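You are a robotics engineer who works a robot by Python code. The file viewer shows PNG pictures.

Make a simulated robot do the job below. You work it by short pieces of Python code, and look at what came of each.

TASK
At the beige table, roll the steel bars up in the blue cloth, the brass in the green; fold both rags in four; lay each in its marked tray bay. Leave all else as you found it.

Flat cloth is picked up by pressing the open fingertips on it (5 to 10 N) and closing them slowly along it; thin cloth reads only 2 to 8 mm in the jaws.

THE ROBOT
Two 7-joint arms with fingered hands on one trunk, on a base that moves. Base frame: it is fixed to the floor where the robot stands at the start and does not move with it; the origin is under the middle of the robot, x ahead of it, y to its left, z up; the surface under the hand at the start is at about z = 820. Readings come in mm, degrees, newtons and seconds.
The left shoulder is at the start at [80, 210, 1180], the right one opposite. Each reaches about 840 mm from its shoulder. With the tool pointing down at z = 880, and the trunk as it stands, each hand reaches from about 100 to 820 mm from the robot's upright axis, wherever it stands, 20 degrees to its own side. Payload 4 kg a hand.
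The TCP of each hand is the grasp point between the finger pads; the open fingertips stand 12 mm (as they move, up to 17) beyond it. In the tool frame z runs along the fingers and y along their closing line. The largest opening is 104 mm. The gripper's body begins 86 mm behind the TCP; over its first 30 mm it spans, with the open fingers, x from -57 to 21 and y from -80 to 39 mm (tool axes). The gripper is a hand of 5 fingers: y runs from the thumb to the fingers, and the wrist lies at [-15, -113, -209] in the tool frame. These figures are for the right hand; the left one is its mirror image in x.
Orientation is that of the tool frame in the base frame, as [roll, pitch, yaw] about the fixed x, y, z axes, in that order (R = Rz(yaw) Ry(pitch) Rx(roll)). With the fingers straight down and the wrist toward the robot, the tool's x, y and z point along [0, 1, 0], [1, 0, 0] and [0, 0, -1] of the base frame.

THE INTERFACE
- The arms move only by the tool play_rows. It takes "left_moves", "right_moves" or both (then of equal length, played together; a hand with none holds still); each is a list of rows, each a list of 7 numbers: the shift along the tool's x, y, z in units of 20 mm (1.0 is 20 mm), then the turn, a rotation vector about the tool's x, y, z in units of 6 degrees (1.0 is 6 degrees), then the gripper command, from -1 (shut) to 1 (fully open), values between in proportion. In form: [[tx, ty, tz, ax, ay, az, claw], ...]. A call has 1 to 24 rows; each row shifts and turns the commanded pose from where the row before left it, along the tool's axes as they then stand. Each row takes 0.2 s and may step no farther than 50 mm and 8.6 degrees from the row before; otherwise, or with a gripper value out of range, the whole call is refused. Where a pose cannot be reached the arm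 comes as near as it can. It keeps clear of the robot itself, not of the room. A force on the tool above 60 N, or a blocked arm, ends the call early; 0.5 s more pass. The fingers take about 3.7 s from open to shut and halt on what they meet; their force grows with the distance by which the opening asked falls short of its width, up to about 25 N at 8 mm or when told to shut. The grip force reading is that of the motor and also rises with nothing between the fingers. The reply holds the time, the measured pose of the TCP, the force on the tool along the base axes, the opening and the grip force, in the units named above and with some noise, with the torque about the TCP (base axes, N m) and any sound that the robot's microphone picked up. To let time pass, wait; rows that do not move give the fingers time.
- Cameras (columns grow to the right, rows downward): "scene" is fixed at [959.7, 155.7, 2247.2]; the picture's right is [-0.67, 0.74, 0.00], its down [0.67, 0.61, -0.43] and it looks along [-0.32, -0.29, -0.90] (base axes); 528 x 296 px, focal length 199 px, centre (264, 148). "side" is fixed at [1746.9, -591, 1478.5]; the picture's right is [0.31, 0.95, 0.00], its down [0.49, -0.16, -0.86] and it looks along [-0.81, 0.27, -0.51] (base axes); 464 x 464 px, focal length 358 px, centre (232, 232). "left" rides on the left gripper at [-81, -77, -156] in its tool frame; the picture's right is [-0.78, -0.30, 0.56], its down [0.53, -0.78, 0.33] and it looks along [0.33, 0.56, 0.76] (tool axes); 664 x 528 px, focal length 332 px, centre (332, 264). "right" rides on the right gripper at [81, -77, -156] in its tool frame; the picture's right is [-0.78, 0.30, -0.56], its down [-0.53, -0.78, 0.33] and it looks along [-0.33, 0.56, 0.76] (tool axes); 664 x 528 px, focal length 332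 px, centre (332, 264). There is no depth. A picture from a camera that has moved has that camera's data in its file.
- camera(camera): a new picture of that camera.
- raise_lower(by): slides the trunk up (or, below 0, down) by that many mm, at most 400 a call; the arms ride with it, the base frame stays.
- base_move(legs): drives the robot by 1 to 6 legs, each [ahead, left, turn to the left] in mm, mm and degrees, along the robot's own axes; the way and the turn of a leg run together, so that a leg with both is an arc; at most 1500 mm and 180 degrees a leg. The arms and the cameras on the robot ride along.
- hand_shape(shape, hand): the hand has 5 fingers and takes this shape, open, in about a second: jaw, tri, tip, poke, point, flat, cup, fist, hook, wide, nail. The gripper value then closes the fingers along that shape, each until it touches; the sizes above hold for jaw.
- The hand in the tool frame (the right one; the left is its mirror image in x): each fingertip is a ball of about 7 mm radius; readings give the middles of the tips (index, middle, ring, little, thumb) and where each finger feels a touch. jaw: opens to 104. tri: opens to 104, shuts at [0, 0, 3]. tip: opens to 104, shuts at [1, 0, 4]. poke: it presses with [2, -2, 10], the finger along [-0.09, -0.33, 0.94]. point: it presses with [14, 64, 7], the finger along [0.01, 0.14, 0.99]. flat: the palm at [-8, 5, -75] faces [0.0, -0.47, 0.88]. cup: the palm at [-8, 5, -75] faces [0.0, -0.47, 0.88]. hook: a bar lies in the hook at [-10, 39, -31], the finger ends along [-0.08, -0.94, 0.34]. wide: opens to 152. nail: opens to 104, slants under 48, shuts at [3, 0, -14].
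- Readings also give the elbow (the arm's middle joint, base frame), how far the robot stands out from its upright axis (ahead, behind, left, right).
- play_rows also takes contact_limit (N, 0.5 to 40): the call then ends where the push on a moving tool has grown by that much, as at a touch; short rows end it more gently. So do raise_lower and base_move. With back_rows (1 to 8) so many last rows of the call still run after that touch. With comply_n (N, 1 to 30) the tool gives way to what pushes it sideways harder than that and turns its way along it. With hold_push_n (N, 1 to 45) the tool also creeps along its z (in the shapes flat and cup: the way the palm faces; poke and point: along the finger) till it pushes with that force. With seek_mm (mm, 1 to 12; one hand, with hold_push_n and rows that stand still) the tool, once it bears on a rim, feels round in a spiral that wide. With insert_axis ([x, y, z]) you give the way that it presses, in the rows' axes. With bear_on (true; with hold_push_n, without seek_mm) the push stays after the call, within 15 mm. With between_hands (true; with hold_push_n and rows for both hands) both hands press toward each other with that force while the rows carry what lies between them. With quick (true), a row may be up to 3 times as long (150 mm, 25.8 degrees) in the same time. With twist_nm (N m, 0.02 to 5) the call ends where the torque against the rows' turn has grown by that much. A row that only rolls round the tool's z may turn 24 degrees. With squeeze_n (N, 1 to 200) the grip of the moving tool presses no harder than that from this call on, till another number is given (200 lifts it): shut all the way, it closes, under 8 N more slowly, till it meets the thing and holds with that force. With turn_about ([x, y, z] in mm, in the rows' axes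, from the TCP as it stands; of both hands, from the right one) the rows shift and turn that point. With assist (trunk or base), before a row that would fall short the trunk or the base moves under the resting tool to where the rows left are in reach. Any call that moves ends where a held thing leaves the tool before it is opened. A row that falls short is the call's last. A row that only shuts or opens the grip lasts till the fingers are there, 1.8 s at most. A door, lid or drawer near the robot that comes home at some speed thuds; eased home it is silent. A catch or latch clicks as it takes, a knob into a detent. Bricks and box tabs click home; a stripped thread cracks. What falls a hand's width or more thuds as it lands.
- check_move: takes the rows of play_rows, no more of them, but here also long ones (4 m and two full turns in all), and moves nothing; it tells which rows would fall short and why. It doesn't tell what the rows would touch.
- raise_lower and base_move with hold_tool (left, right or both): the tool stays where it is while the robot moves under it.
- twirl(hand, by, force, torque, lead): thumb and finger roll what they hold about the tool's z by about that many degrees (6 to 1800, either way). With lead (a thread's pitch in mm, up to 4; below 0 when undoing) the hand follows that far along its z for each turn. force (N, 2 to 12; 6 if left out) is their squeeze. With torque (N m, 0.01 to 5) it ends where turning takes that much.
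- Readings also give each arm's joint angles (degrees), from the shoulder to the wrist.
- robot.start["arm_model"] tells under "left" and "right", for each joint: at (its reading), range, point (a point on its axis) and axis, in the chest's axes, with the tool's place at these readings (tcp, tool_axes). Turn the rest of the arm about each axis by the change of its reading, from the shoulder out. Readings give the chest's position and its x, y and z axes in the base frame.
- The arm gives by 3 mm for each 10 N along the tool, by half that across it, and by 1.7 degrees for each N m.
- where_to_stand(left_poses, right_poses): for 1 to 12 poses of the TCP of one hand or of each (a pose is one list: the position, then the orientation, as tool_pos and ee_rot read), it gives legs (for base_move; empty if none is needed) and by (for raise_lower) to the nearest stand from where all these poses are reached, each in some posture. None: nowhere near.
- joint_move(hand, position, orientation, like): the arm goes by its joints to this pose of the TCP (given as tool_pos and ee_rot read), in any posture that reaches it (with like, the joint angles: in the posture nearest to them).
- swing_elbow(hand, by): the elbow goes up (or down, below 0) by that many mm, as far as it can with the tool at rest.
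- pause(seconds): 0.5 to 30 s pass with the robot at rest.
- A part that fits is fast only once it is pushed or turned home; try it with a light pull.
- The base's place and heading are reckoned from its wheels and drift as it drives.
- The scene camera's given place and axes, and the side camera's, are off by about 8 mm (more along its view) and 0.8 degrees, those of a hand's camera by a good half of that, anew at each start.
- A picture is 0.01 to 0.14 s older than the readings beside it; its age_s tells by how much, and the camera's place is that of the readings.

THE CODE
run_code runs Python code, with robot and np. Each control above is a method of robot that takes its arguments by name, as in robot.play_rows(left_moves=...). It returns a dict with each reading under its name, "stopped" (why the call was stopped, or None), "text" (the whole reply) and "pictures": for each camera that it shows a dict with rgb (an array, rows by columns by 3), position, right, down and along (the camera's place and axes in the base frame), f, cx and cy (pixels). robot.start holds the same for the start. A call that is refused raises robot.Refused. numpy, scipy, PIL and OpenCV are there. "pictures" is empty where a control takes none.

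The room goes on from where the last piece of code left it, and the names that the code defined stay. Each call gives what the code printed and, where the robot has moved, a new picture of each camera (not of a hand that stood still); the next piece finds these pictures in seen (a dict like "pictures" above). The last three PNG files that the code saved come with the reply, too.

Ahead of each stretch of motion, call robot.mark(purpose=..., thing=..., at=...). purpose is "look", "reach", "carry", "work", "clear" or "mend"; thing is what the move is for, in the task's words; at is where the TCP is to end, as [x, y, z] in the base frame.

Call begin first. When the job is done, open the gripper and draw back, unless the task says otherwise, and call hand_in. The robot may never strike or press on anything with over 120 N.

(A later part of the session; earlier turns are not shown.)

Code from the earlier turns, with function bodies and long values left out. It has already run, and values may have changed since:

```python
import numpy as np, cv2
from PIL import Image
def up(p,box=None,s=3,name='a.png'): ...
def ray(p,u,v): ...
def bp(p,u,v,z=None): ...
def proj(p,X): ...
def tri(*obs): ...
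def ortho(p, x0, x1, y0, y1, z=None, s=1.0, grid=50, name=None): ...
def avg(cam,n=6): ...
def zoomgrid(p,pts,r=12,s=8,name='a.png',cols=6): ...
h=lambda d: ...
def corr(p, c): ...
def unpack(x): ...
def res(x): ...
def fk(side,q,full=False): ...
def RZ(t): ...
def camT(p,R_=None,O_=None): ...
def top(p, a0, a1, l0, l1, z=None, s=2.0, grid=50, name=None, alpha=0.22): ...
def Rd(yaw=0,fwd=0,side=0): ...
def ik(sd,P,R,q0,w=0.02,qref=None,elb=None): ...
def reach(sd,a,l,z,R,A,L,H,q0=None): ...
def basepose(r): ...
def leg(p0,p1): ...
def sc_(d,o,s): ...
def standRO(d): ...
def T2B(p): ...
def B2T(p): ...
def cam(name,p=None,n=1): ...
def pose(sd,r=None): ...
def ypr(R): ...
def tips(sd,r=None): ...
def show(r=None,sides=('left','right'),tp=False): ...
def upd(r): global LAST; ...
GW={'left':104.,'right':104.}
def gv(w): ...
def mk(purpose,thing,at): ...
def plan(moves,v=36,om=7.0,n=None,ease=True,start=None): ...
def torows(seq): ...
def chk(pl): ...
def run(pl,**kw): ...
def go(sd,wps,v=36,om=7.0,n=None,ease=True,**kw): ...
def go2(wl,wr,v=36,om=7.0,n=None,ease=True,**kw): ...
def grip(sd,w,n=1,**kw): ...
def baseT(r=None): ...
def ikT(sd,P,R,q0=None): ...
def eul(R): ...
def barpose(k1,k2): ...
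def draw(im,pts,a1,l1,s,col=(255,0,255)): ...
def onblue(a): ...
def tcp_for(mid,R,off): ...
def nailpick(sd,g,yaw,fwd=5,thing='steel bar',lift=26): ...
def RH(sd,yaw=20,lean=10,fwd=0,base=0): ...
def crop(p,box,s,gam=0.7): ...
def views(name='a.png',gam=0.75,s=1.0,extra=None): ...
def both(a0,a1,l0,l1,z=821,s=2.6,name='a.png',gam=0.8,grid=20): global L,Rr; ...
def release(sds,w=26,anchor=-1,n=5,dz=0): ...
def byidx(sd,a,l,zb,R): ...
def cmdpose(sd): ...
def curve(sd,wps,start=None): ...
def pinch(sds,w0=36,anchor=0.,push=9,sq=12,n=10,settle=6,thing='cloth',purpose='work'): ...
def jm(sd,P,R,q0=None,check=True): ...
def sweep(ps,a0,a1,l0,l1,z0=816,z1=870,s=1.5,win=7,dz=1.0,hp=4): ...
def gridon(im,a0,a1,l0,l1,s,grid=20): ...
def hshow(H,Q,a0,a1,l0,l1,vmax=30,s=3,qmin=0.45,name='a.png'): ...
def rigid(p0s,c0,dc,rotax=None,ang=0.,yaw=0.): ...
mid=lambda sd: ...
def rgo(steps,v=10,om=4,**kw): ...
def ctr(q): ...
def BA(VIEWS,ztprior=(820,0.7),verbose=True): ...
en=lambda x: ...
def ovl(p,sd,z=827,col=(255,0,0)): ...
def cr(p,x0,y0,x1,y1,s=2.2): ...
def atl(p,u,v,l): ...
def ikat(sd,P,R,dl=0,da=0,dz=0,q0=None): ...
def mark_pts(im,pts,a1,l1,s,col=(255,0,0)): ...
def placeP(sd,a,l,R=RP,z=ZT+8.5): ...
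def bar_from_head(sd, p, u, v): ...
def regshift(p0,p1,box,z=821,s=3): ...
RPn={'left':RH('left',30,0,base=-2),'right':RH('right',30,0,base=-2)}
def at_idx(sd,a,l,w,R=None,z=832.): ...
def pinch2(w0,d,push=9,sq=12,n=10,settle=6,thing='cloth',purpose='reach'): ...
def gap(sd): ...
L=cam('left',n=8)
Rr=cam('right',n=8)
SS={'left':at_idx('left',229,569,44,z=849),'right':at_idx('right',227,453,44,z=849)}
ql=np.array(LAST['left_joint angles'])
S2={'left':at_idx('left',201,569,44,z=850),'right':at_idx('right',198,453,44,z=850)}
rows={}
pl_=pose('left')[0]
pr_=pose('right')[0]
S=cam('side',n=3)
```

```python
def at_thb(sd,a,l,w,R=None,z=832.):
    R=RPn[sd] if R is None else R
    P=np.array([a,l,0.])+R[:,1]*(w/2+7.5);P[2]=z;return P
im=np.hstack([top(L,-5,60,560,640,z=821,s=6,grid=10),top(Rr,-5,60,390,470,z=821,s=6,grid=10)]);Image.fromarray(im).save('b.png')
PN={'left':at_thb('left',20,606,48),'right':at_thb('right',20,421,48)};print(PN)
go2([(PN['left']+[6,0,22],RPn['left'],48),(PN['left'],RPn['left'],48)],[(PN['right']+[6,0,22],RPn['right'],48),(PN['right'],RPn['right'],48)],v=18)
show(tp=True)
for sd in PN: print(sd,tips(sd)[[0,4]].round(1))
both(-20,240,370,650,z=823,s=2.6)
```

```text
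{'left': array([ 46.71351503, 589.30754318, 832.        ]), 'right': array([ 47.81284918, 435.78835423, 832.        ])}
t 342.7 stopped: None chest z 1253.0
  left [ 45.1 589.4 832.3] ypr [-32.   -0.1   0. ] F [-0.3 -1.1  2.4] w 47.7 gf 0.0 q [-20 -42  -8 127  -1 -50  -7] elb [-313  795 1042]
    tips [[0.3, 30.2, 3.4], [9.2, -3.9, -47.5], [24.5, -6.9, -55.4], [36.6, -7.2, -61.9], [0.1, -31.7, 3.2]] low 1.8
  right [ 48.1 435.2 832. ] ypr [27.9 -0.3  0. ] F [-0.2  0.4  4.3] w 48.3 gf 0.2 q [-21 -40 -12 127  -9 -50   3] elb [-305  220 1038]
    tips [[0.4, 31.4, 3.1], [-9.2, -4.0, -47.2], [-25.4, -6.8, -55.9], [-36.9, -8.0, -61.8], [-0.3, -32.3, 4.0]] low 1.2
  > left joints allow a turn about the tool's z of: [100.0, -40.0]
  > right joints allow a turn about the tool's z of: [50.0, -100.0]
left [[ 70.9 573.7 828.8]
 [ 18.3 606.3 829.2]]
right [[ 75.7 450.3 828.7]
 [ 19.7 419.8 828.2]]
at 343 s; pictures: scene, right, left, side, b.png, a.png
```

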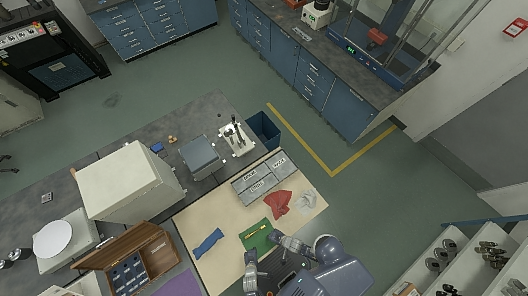

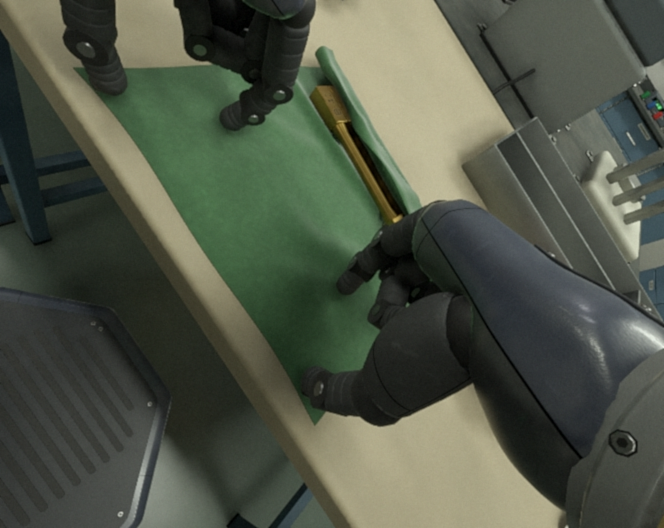

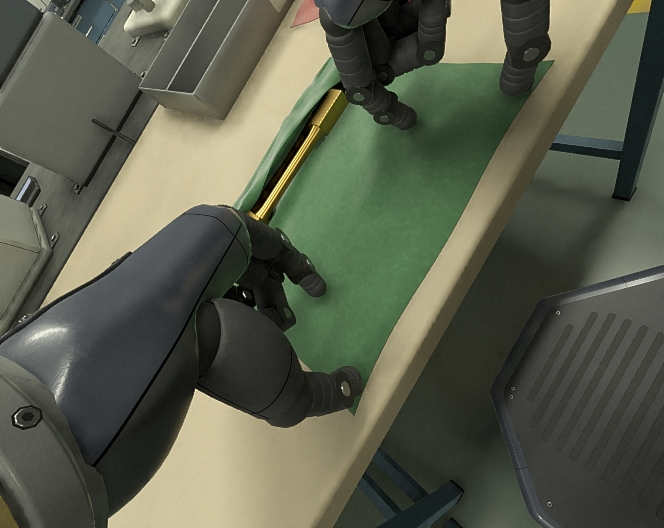

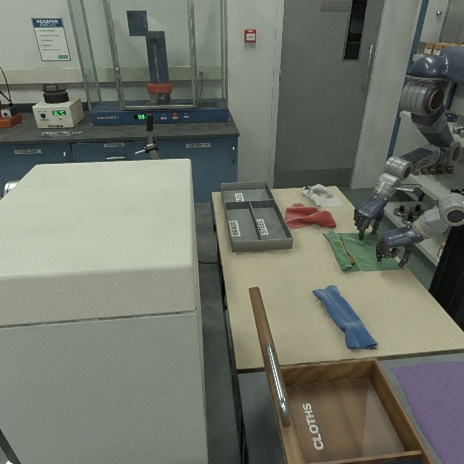

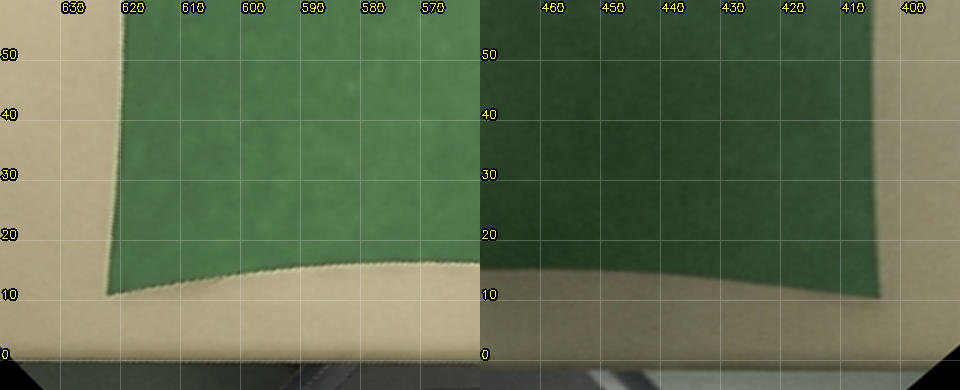

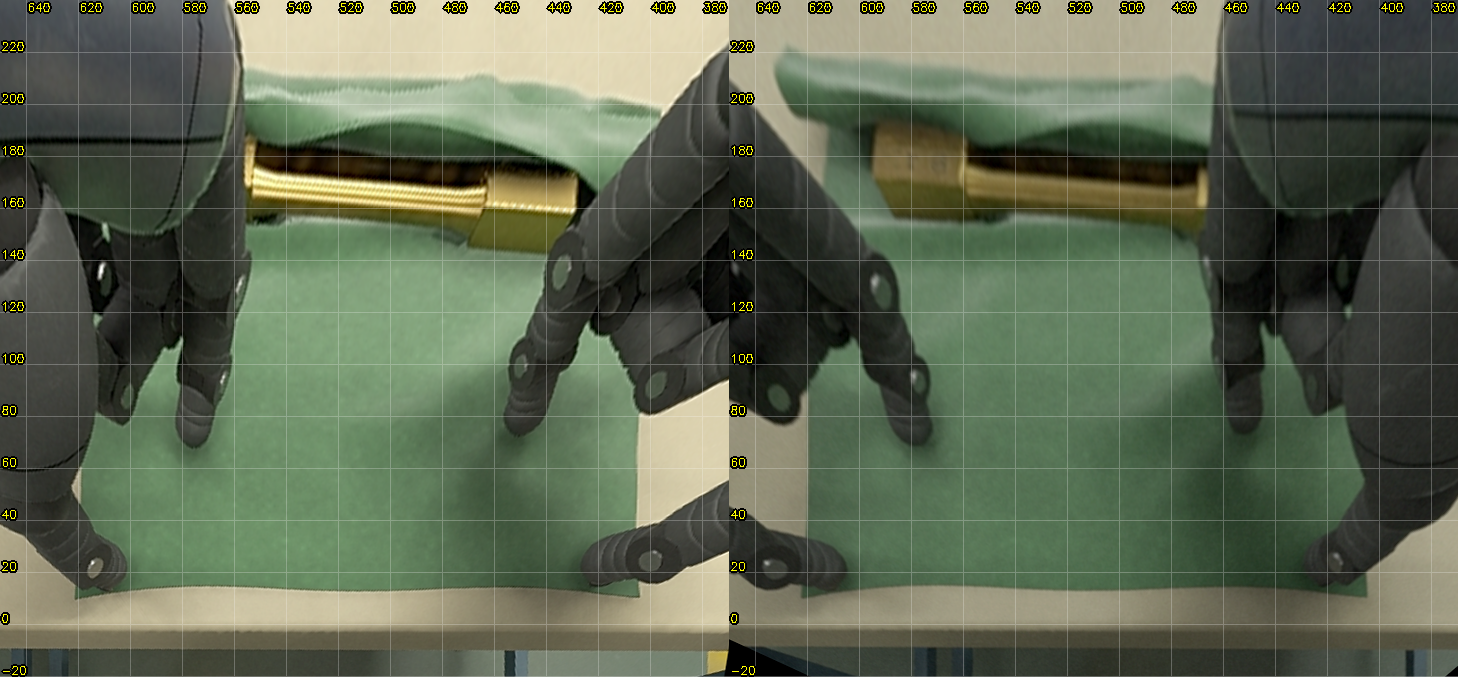

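```python
go2([(PN['left']+[2.5,0,0],RPn['left'],48)],[(PN['right']+[1.5,0,0],RPn['right'],48)],n=1)
pinch2({'left':48,'right':48},{'left':0.85*24*RPn['left'][:,1]+[0,4,0],'right':0.85*24*RPn['right'][:,1]+[0,-4,0]},push=10,n=12,thing='green cloth')
both(-20,240,370,650,z=826,s=2.6)
```

```text
t 347.7 stopped: None chest z 1253.0
  left [ 66.7 582.6 830.4] ypr [-32.    0.2   0. ] F [-4.6  0.9  9.6] w 12.5 gf 12.0 q [-20 -36  -8 125   0 -53  -7] elb [-291  786 1021]
    tips [[-1.7, 7.1, 1.9], [7.5, -1.7, -58.9], [25.2, -4.9, -65.6], [36.9, -5.9, -71.1], [-1.2, -7.4, 0.8]] low 1.5
  right [ 65.6 442.2 830.4] ypr [27.9  0.2  0.3] F [-1.5 -0.4  9.8] w 11.5 gf 12.0 q [-21 -36 -11 125  -7 -52   2] elb [-289  228 1021]
    tips [[2.0, 6.8, 2.8], [-8.3, -3.1, -59.2], [-24.8, -4.8, -64.6], [-36.6, -6.0, -69.8], [0.9, -7.1, 0.7]] low 0.6
  > left_mean force: [0.99, 3.82, 8.75]
  > left_touch: [[-5.4, 8.0, 10.0], -, -, -, [-3.8, -8.9, 10.1]]
  > right_mean force: [-0.18, 1.76, 11.36]
  > right_touch: [-, -, -, -, [4.7, -9.7, 10.4]]
  > left joints allow a turn about the tool's z of: [90.0, -50.0]
  > right joints allow a turn about the tool's z of: [60.0, -100.0]
left [[ 71.9 577.3 828.5]
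 [ 59.8 585.4 829.6]] gap 14.6
right [[ 70.6 447.2 827.6]
 [ 58.9 439.7 829.7]] gap 14.1
at 348 s; pictures: scene, right, left, side, a.png
```

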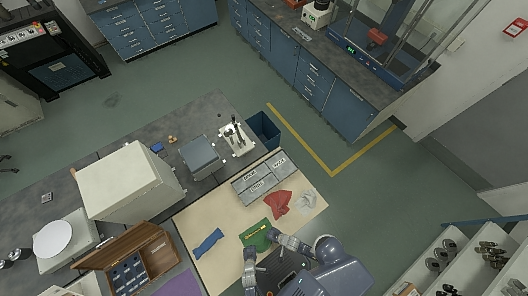

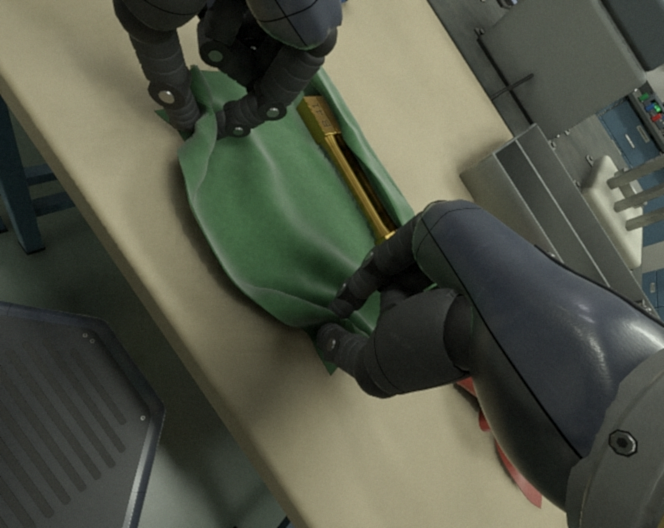

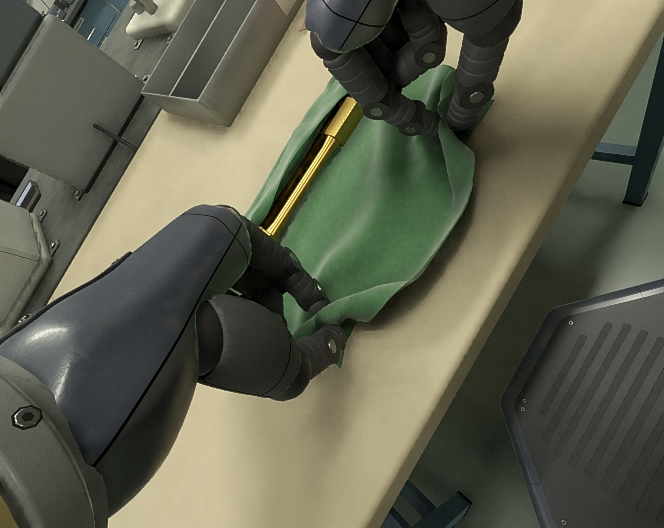

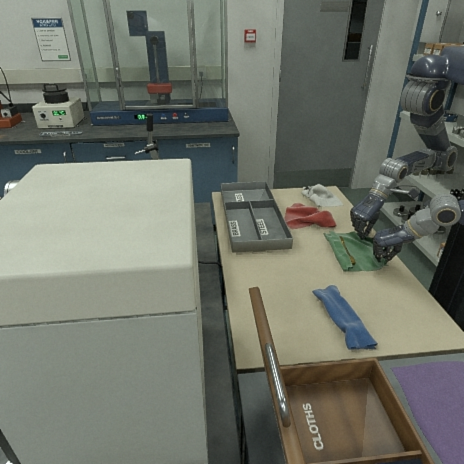

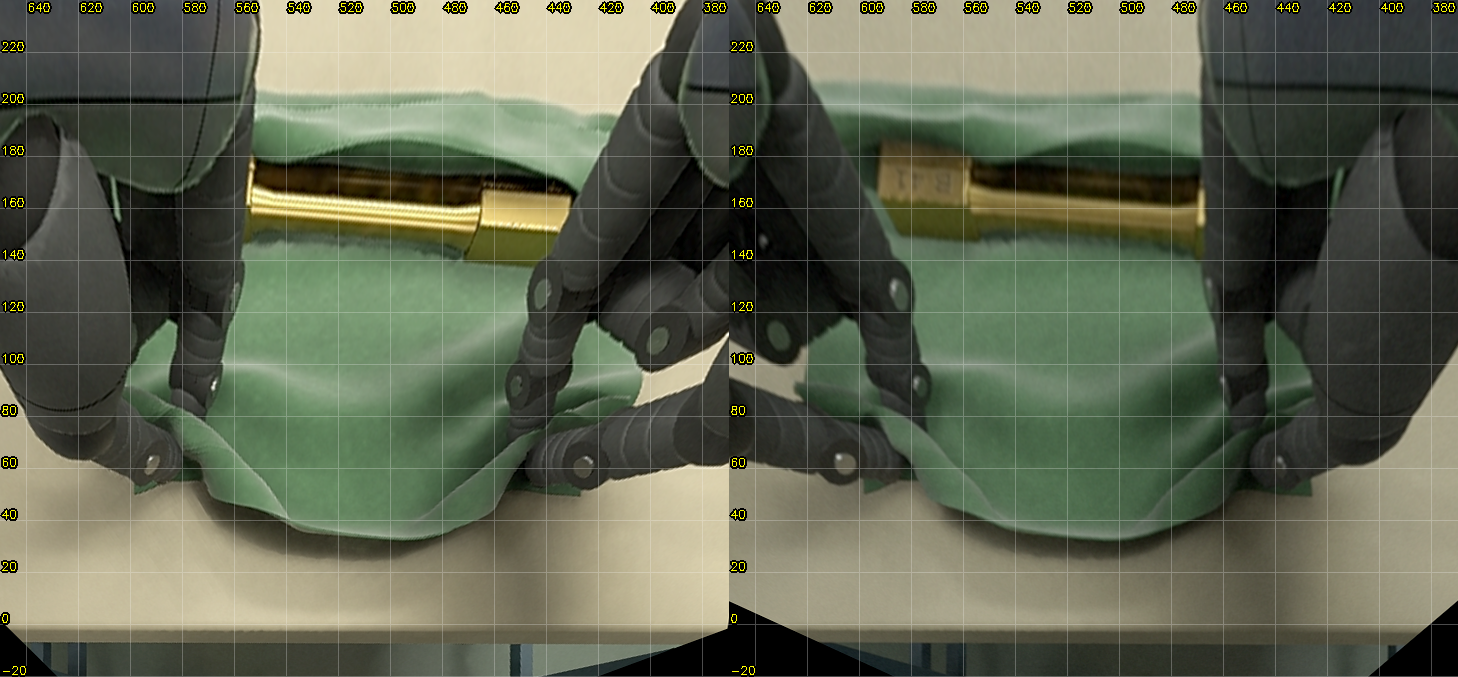

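```python
mk('work','green cloth',[214,580,846])
arcL=[(70,843),(80,866),(106,893),(148,905),(184,897),(208,873),(216,850)]
arcR=[(69,842),(78,864),(102,889),(141,899),(175,892),(198,871),(206,850)]
go2([([a,580,z],RPn['left']) for a,z in arcL],[([a,444,z],RPn['right']) for a,z in arcR],v=15)
show(tp=True);print(gap('left'),gap('right'))
both(100,300,370,650,z=834,s=2.6)
S=cam('side',n=3);Image.fromarray(cv2.resize(S['rgb'][215:285,305:415],None,fx=10,fy=10,interpolation=cv2.INTER_CUBIC)).save('b.png')
```

```text
t 351.8 stopped: None chest z 1253.0
  left [217.1 580.  848.7] ypr [-32.   -0.1   0. ] F [ 1.4 -1.3  0.7] w 12.2 gf 11.7 q [-14  -2  -2 109  10 -71 -17] elb [-144  728  954]
    tips [[-2.3, 8.5, 1.6], [7.5, -1.7, -58.9], [25.2, -4.9, -65.6], [36.9, -5.9, -71.1], [-1.2, -7.4, 0.8]] low 20.1
  right [207.  443.2 850. ] ypr [27.9  0.2 -0.2] F [ 2.1 -1.3  1.2] w 11.2 gf 12.6 q [-14  -5  -4 111   5 -70  -9] elb [-156  286  956]
    tips [[2.0, 6.8, 2.8], [-8.3, -3.1, -59.2], [-25.4, -4.5, -65.4], [-36.6, -6.0, -69.8], [0.9, -7.1, 0.7]] low 20.2
  > left joints allow a turn about the tool's z of: [200.0, -100.0]
  > right joints allow a turn about the tool's z of: [90.0, -210.0]
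16.0 14.1
at 352 s; pictures: scene, right, left, side, a.png, b.png
```

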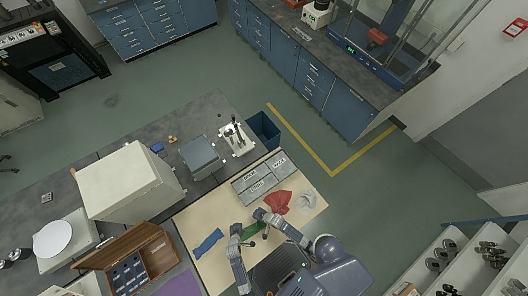

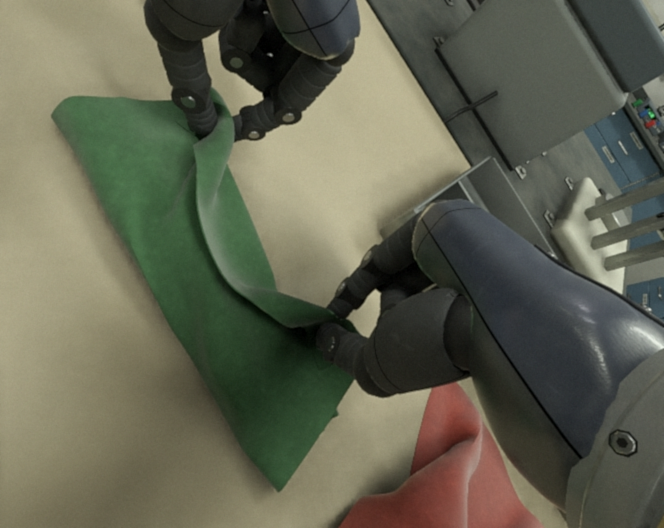

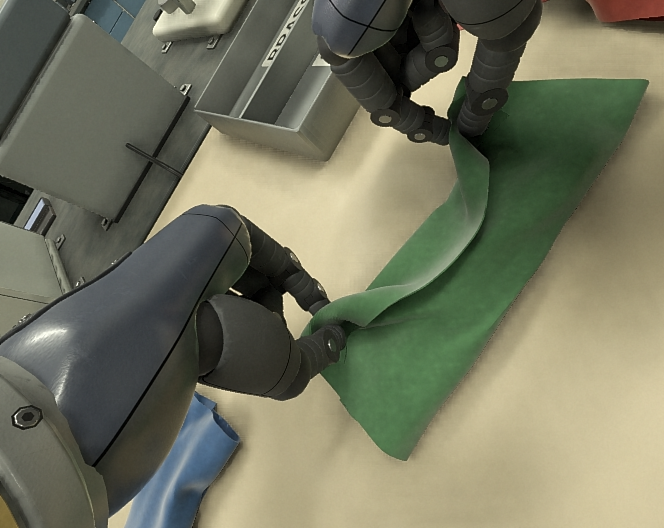

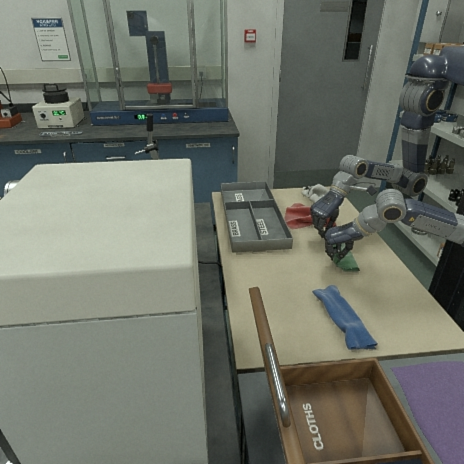

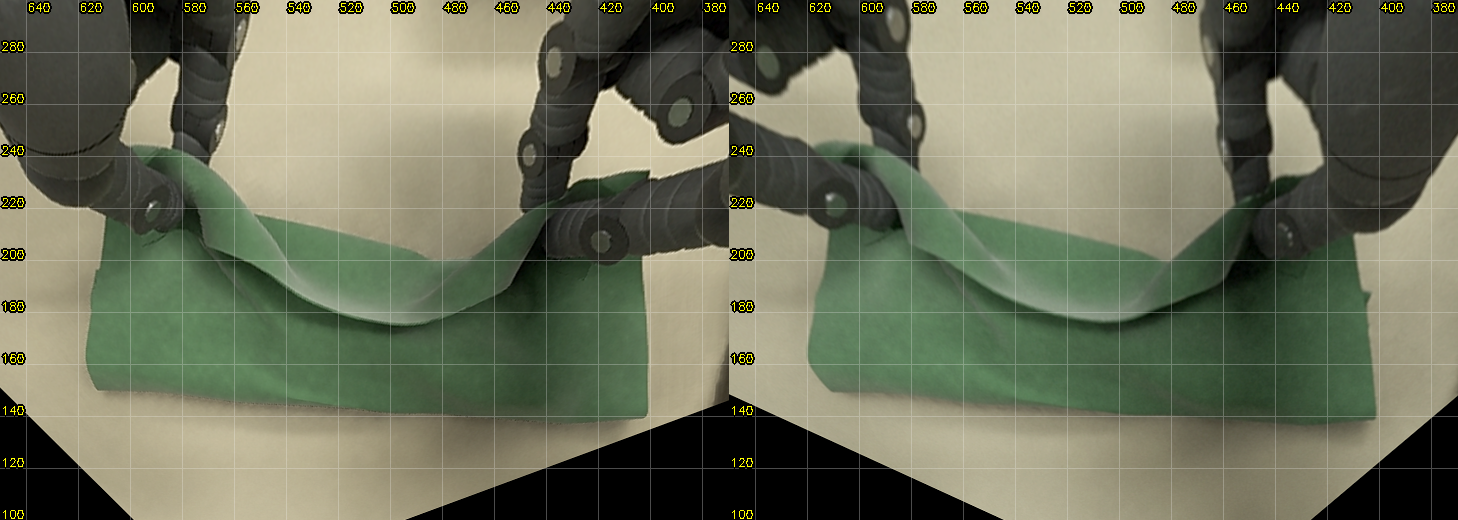

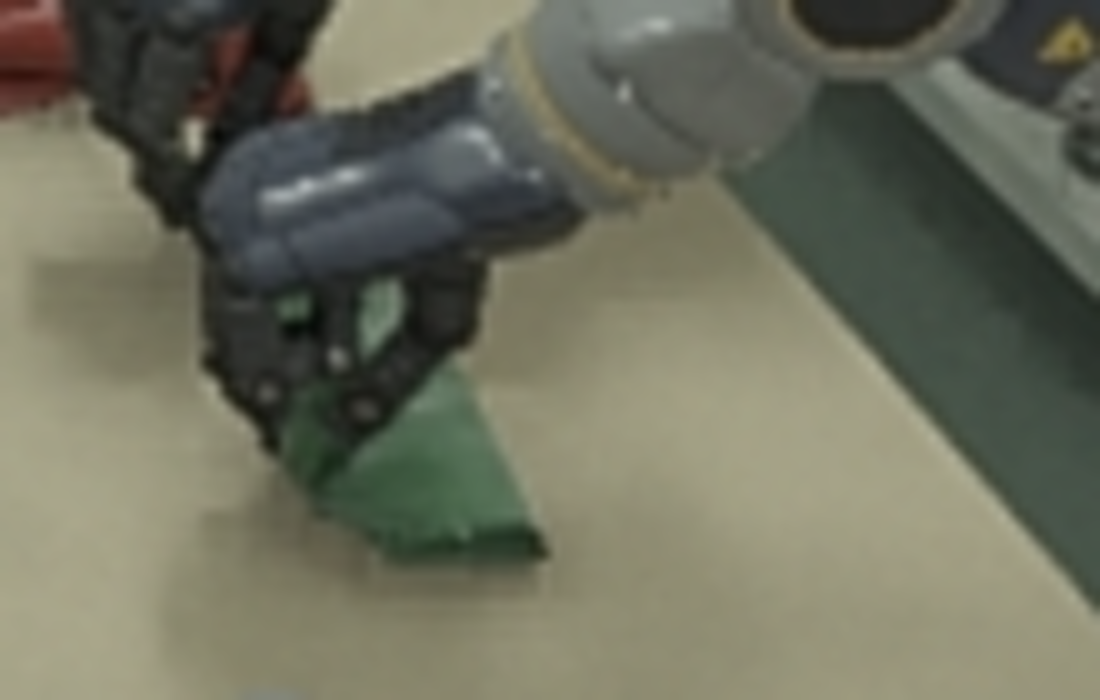

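```python
go2([([219,581,840],RPn['left'])],[([209,442.5,840],RPn['right'])],v=8)
release(['left','right'],w=26,anchor=+1,n=4,dz=-1)
pl_=pose('left')[0];pr_=pose('right')[0];print(pl_,pr_)
mk('clear','green cloth',pl_+[42,6,40])
go2([(pl_+[16,2,-2],RPn['left'],26),(pl_+[36,5,2],RPn['left'],26),(pl_+[42,8,40],RPn['left'],30)],[(pr_+[16,-2,-2],RPn['right'],26),(pr_+[34,-5,2],RPn['right'],26),(pr_+[38,-8,40],RPn['right'],30)],v=11)
show()
both(100,320,370,650,z=828,s=2.6)
S=cam('side',n=3);Image.fromarray(cv2.resize(S['rgb'][215:285,295:405],None,fx=10,fy=10,interpolation=cv2.INTER_CUBIC)).save('b.png')
```

```text
[226.24024821 576.78450311 839.3       ] [215.96396708 446.57974879 839.3       ]
t 356.2 stopped: None chest z 1253.0
  left [268.1 584.1 879. ] ypr [-32.   0.   0.] F [1.  1.9 1.1] w 28.5 gf 0.1 q [-12   9   0 104  12 -78 -19] elb [-85 714 954]
  right [254.5 439.1 879.3] ypr [27.9  0.1 -0.2] F [ 2.2 -1.8 -1.5] w 29.8 gf 0.0 q [-13   6  -3 107   8 -77 -12] elb [-99 301 953]
  > left joints allow a turn about the tool's z of: [190.0, -210.0]
  > right joints allow a turn about the tool's z of: [200.0, -200.0]
at 356 s; pictures: scene, right, left, side, a.png, b.png
```

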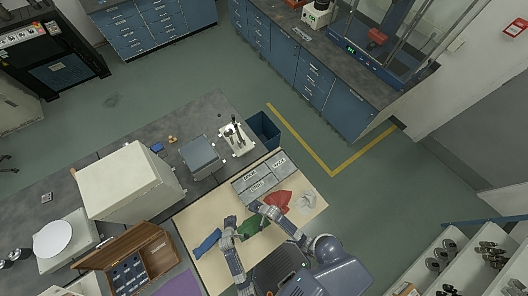

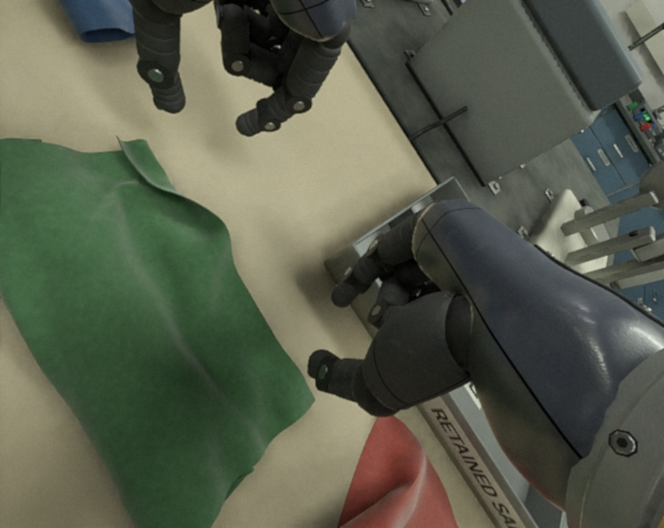

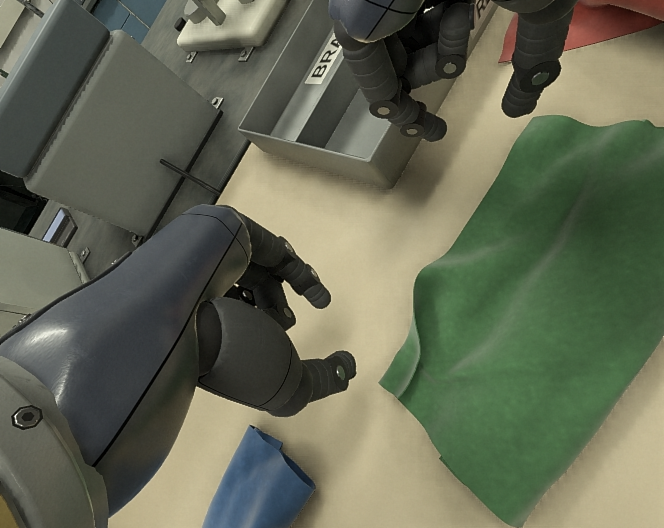

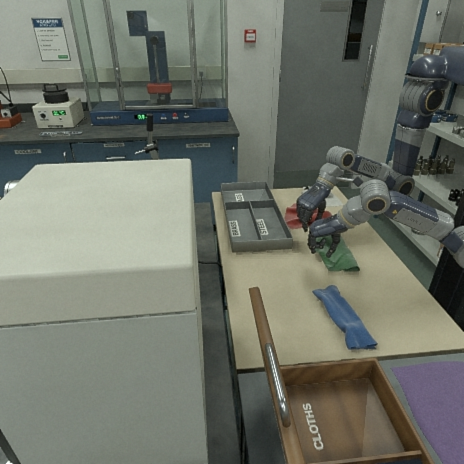

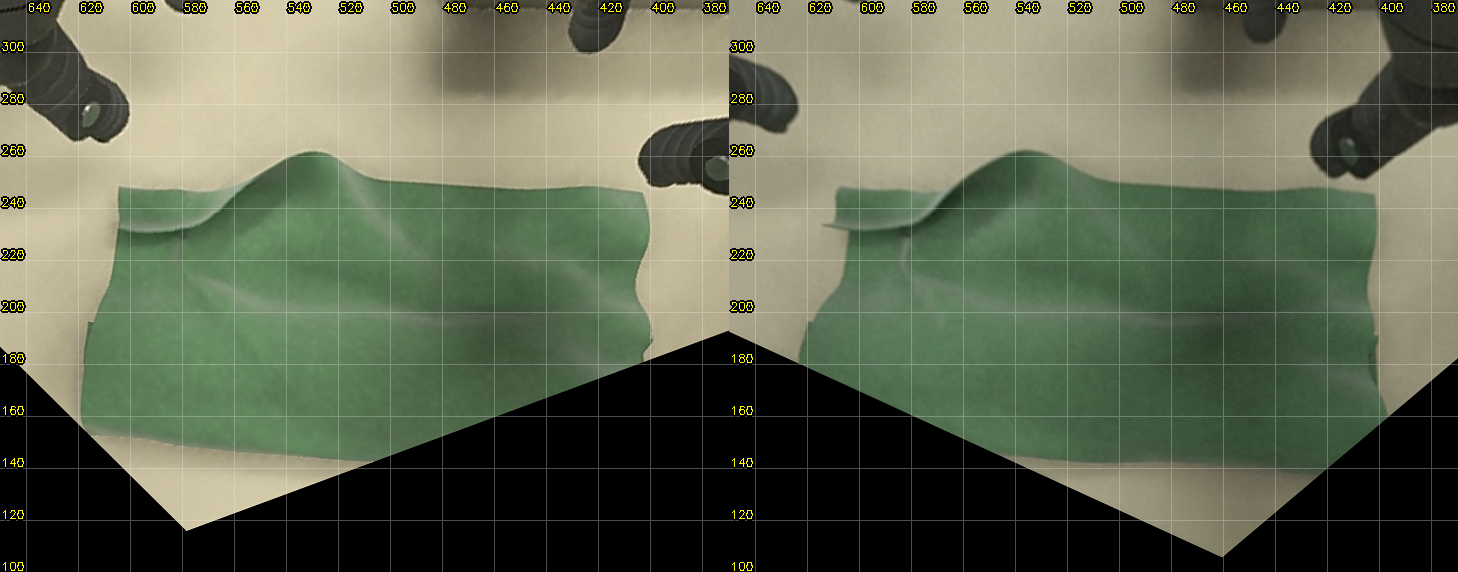

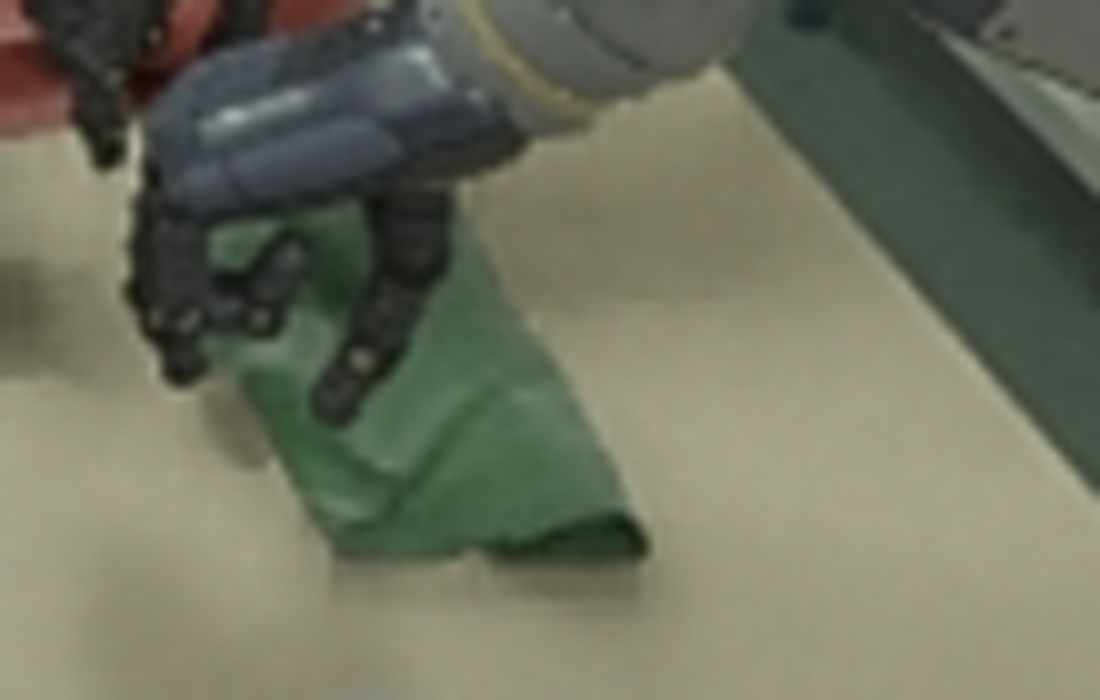

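```python
YG=-4.2;ax=np.array([-np.sin(np.radians(YG)),np.cos(np.radians(YG)),0]);nr=np.array([np.cos(np.radians(YG)),np.sin(np.radians(YG)),0])
cG=np.array([167.5,512,0.])
RG={sd:RH(sd,yaw=3,lean=21,base=YG) for sd in('left','right')}
PG={'left':cG+ax*58.5-nr*1,'right':cG-ax*58.5-nr*1}
for sd in PG: PG[sd]=PG[sd]-RG[sd][:,2]*4*np.array([1,1,0])
mk('reach','green cloth roll',PG['left']+[0,0,832])
pl=plan({sd:[(PG[sd]+[14,0,880],RG[sd],62),(PG[sd]+[0,0,860],RG[sd],62)] for sd in PG},v=24,om=6)
run(pl);show(tp=True)
for sd in PG: print(sd,tips(sd)[[0,4]].round(1))
L=cam('left',n=6);Rr=cam('right',n=6)
Image.fromarray(np.hstack([top(X,100,290,385,640,z=828,s=2.8,grid=20) for X in(L,Rr)])).save('a.png')
H,Q=sweep([L,Rr],120,270,420,600,z0=816,z1=855,win=8,hp=2)
hshow(H,Q,120,270,420,600,vmax=30,s=4,qmin=0.35,name='b.png');
```

```text
t 358.4 stopped: None chest z 1253.0
  left [170.1 572.  860. ] ypr [ -7.6   0.1 -21.1] F [0.7 0.4 1.7] w 62.4 gf 0.0 q [-12 -16  -1 118  15 -62  10] elb [-214  742  971]
    tips [[0.8, 38.4, 4.5], [8.3, -4.2, -46.9], [25.3, -6.3, -55.6], [35.8, -7.6, -62.1], [0.0, -39.3, 4.3]] low 28.6
  right [161.9 451.9 860.6] ypr [-1.  -0.2 20.8] F [ 1.4  1.  -0.1] w 60.8 gf 0.0 q [-14 -20  -7 120   1 -59  27] elb [-228  268  978]
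    tips [[-0.4, 37.5, 4.4], [-7.7, -4.0, -47.6], [-24.7, -7.2, -56.5], [-35.9, -7.5, -62.4], [-0.6, -39.1, 3.2]] low 29.2
  > left joints allow a turn about the tool's z of: [220.0, -80.0]
  > right joints allow a turn about the tool's z of: [70.0, -120.0]
left [[208.1 566.  855.6]
 [131.  575.7 855.9]]
right [[199.4 452.5 856.2]
 [122.8 453.2 857.5]]
at 358 s; pictures: scene, right, left, side, a.png, b.png
```

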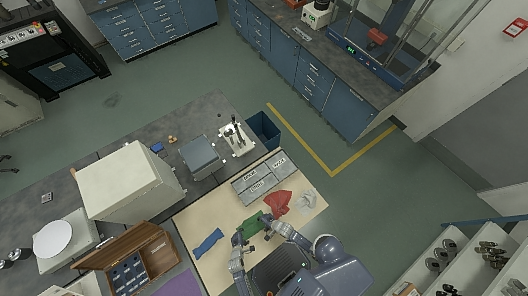

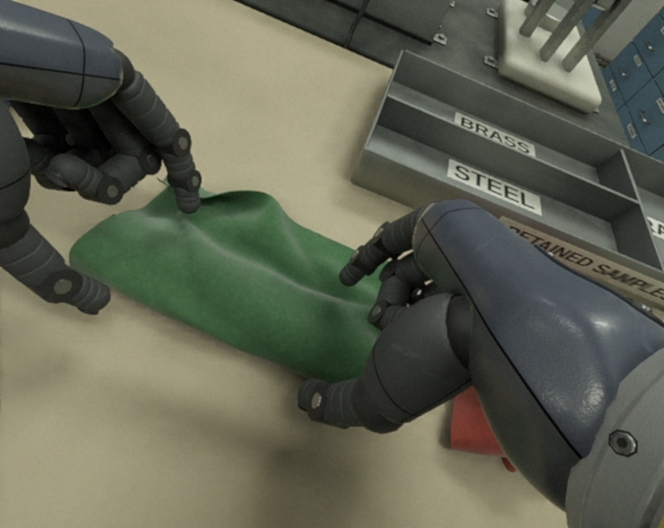

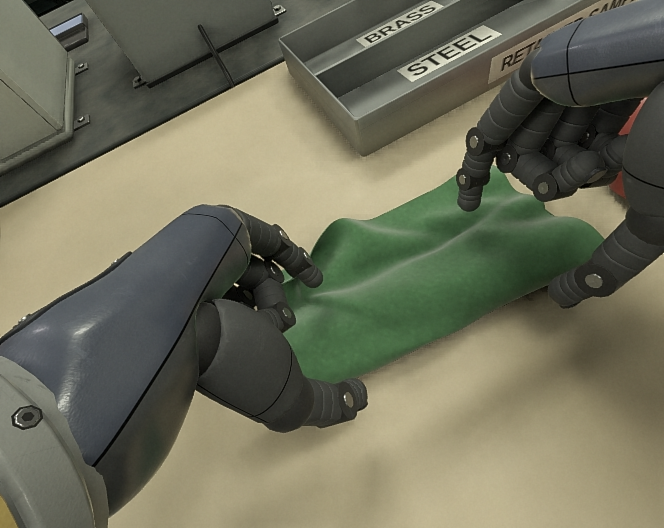

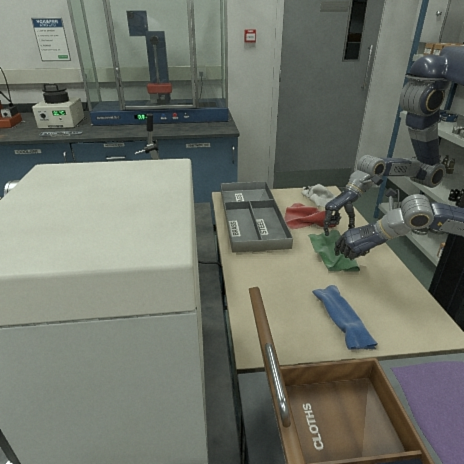

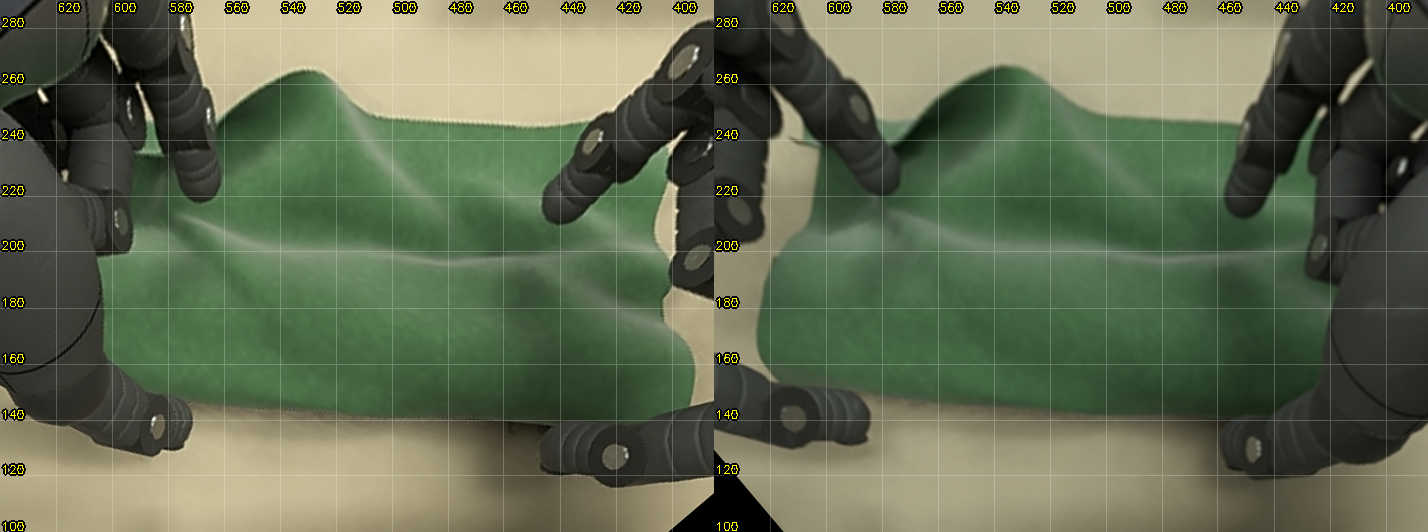

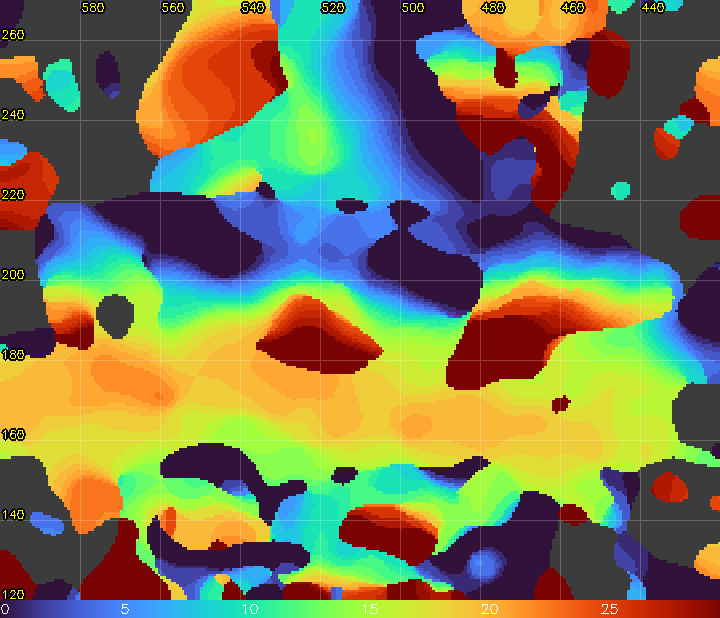

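```python
go2([(PG['left']+[2.5,0,848],RG['left'],62),(PG['left']+[2.5,0,832.5],RG['left'],62)],[(PG['right']+[2.5,0,848],RG['right'],62),(PG['right']+[2.5,0,832.5],RG['right'],62)],v=10)
show(tp=True)
def headgrip(w0=62,dy=(0,0),push=5,sq=20):
    rows={}
    for sd,d in zip(('left','right'),dy):
        rw=[[0,0,0,0,0,0,gv(w0)]]*3
        for k,w in enumerate(np.linspace(w0,30,7)[1:]): rw.append([0,(d/3 if k<3 else 0)/20,0,0,0,0,gv(w)])
        rw+=[[0,0,0,0,0,0,-1]]*2;rows[sd+'_moves']=rw
    upd(robot.play_rows(**rows,hold_push_n=push,squeeze_n=sq));GW['left']=GW['right']=0
    show(tp=True)
    for sd in('left','right'): print(sd,tips(sd)[[0,4]].round(1),gap(sd))
headgrip(62,(0,0))
both(100,290,385,640,z=826,s=2.8)
```

```text
t 359.9 stopped: None chest z 1253.0
  left [174.1 572.1 832.7] ypr [ -7.1   0.1 -21.1] F [ 0.7 -1.4  1.6] w 62.7 gf 0.0 q [-12 -17  -1 113  15 -57   9] elb [-217  742  972]
    tips [[0.8, 38.4, 4.5], [8.3, -4.2, -46.9], [25.3, -6.3, -55.6], [35.8, -7.6, -62.1], [0.0, -39.3, 4.3]] low 1.3
  right [164.9 452.5 832.6] ypr [-1.4 -0.  21.2] F [0.9 1.5 0.8] w 60.8 gf 0.0 q [-13 -21  -6 115   2 -53  27] elb [-233  267  980]
    tips [[-0.4, 37.5, 4.4], [-7.7, -4.0, -47.6], [-24.7, -7.2, -56.5], [-35.9, -7.5, -62.4], [-0.6, -39.1, 3.2]] low 1.4
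  > left joints allow a turn about the tool's z of: [220.0, -90.0]
  > right joints allow a turn about the tool's z of: [80.0, -120.0]
t 361.6 stopped: stopped in row 5 (right hand): the held thing left the tool; the commanded pose is now the measured one chest z 1252.9
  left [174.2 571.4 832.4] ypr [ -7.2  -0.  -21.1] F [ 0.9 -0.   3.3] w 52.5 gf 0.0 q [-12 -17  -1 113  15 -57   9] elb [-216  742  972]
    tips [[-0.5, 34.1, 4.1], [8.3, -4.2, -46.9], [25.4, -6.9, -54.4], [37.5, -8.0, -62.3], [-0.1, -34.8, 3.4]] low 1.8
  right [164.8 453.1 832.3] ypr [-1.4 -0.2 21.3] F [ 0.3 -0.9  2. ] w 56.6 gf 0.0 q [-13 -21  -6 115   2 -53  27] elb [-232  267  980]
    tips [[-1.2, 37.2, 3.8], [-7.4, -3.9, -47.2], [-24.7, -7.2, -56.5], [-35.9, -7.5, -62.4], [0.4, -34.6, 2.7]] low 1.2
  > left_mean force: [-0.63, -0.02, 4.64]
  > left_touch: [-, -, -, -, [3.8, -37.7, 11.0]]
  > right_mean force: [-0.31, -0.51, 4.25]
  > right_touch: [-, -, -, -, [-5.8, -38.3, 11.7]]
  > left joints allow a turn about the tool's z of: [220.0, -90.0]
  > right joints allow a turn about the tool's z of: [80.0, -120.0]
  > stopped in row 5 (right hand): the held thing left the tool; the commanded pose is now the measured one
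left [[207.8 565.2 828.8]
 [139.5 574.5 829.3]] 68.9
right [[202.  452.4 828.2]
 [130.2 455.2 830. ]] 71.8
at 362 s; pictures: scene, right, left, side, a.png
```

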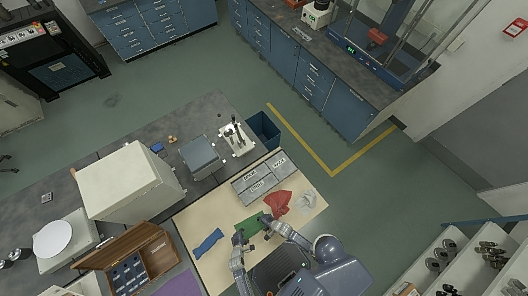

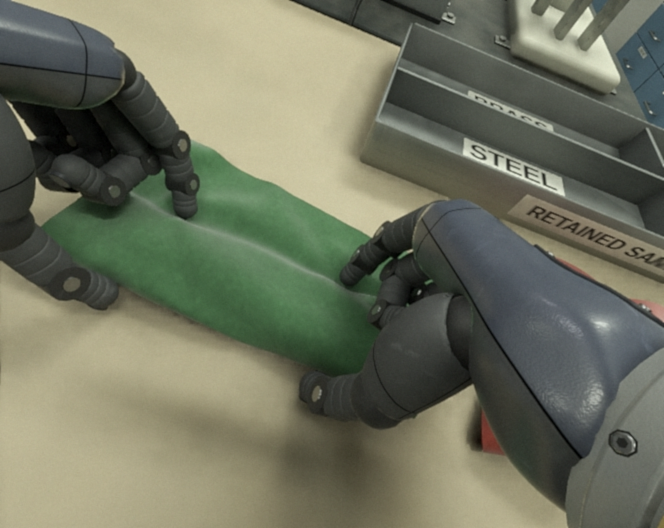

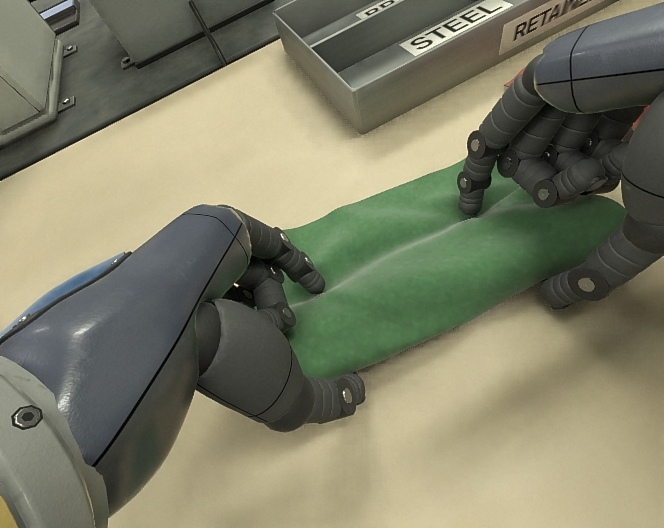

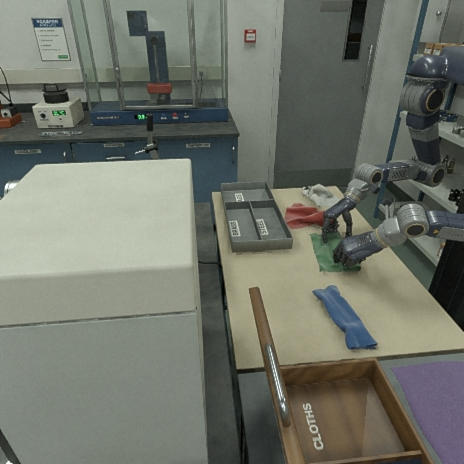

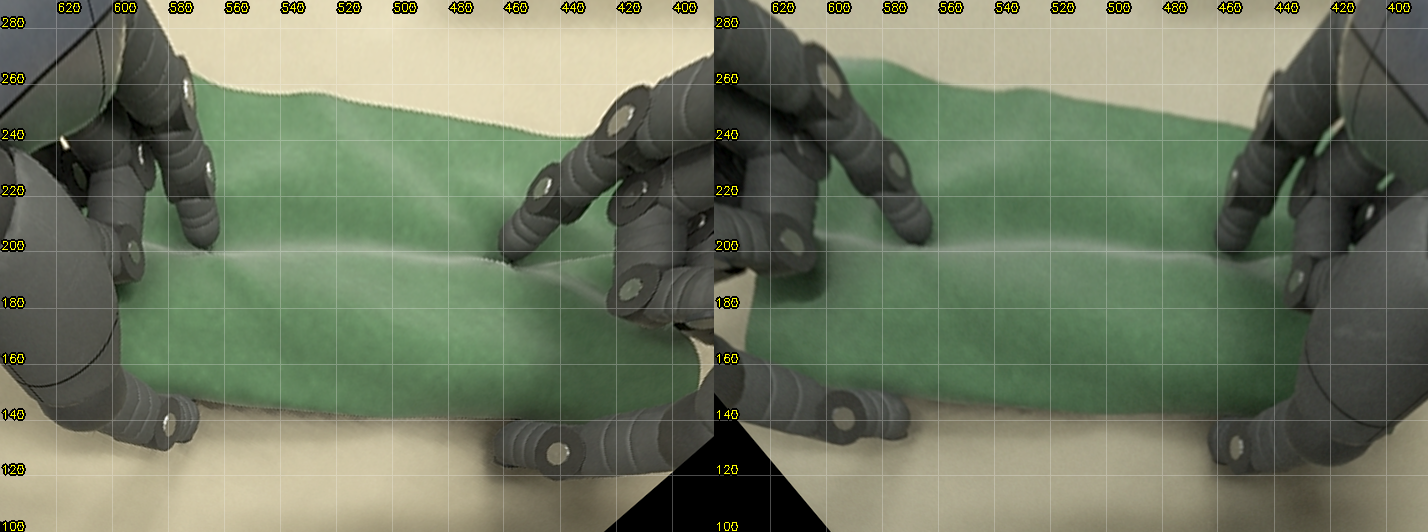

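```python
rows={sd+'_moves':[[0,0,0,0,0,0,gv(w)] for w in(50,45,40,35,30)]+[[0,0,0,0,0,0,-1]]*2 for sd in('left','right')}
upd(robot.play_rows(**rows,hold_push_n=5,squeeze_n=20));GW['left']=GW['right']=0
show(tp=True)
for sd in('left','right'): print(sd,tips(sd)[[0,4]].round(1),gap(sd))
both(100,290,385,640,z=826,s=2.8)
```

```text
t 365.1 stopped: None chest z 1253.0
  left [173.5 571.7 832.2] ypr [ -7.1  -0.1 -21.1] F [-1.   1.1  5.2] w 37.4 gf 19.8 q [-12 -17  -1 113  15 -57   9] elb [-216  742  972]
    tips [[-1.8, 24.7, 4.1], [9.8, -3.5, -58.1], [24.4, -5.1, -64.2], [37.0, -4.7, -70.2], [-1.1, -26.9, 3.3]] low 2.0
  right [164.4 453.6 832.2] ypr [-1.5 -0.2 21.3] F [ 0.9 -1.5  4.5] w 34.9 gf 20.1 q [-13 -21  -6 115   2 -53  27] elb [-232  267  979]
    tips [[-0.4, 23.2, 3.6], [-8.1, -3.2, -58.2], [-25.2, -5.5, -63.7], [-36.6, -7.4, -69.4], [1.0, -27.6, 2.7]] low 1.6
  > left_mean force: [-0.33, 0.37, 5.69]
  > left_touch: [-, -, -, -, [2.3, -24.9, 7.1]]
  > right_mean force: [-0.76, -0.47, 4.94]
  > right_touch: [[-4.1, 24.2, 9.9], -, -, -, [-3.6, -29.4, 10.5]]
  > left joints allow a turn about the tool's z of: [220.0, -90.0]
  > right joints allow a turn about the tool's z of: [80.0, -120.0]
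left [[197.7 565.5 829. ]
 [146.6 572.8 829.6]] 51.6
right [[187.6 453.9 828.6]
 [136.8 456.2 830.1]] 50.8
at 365 s; pictures: scene, right, left, side, a.png
```

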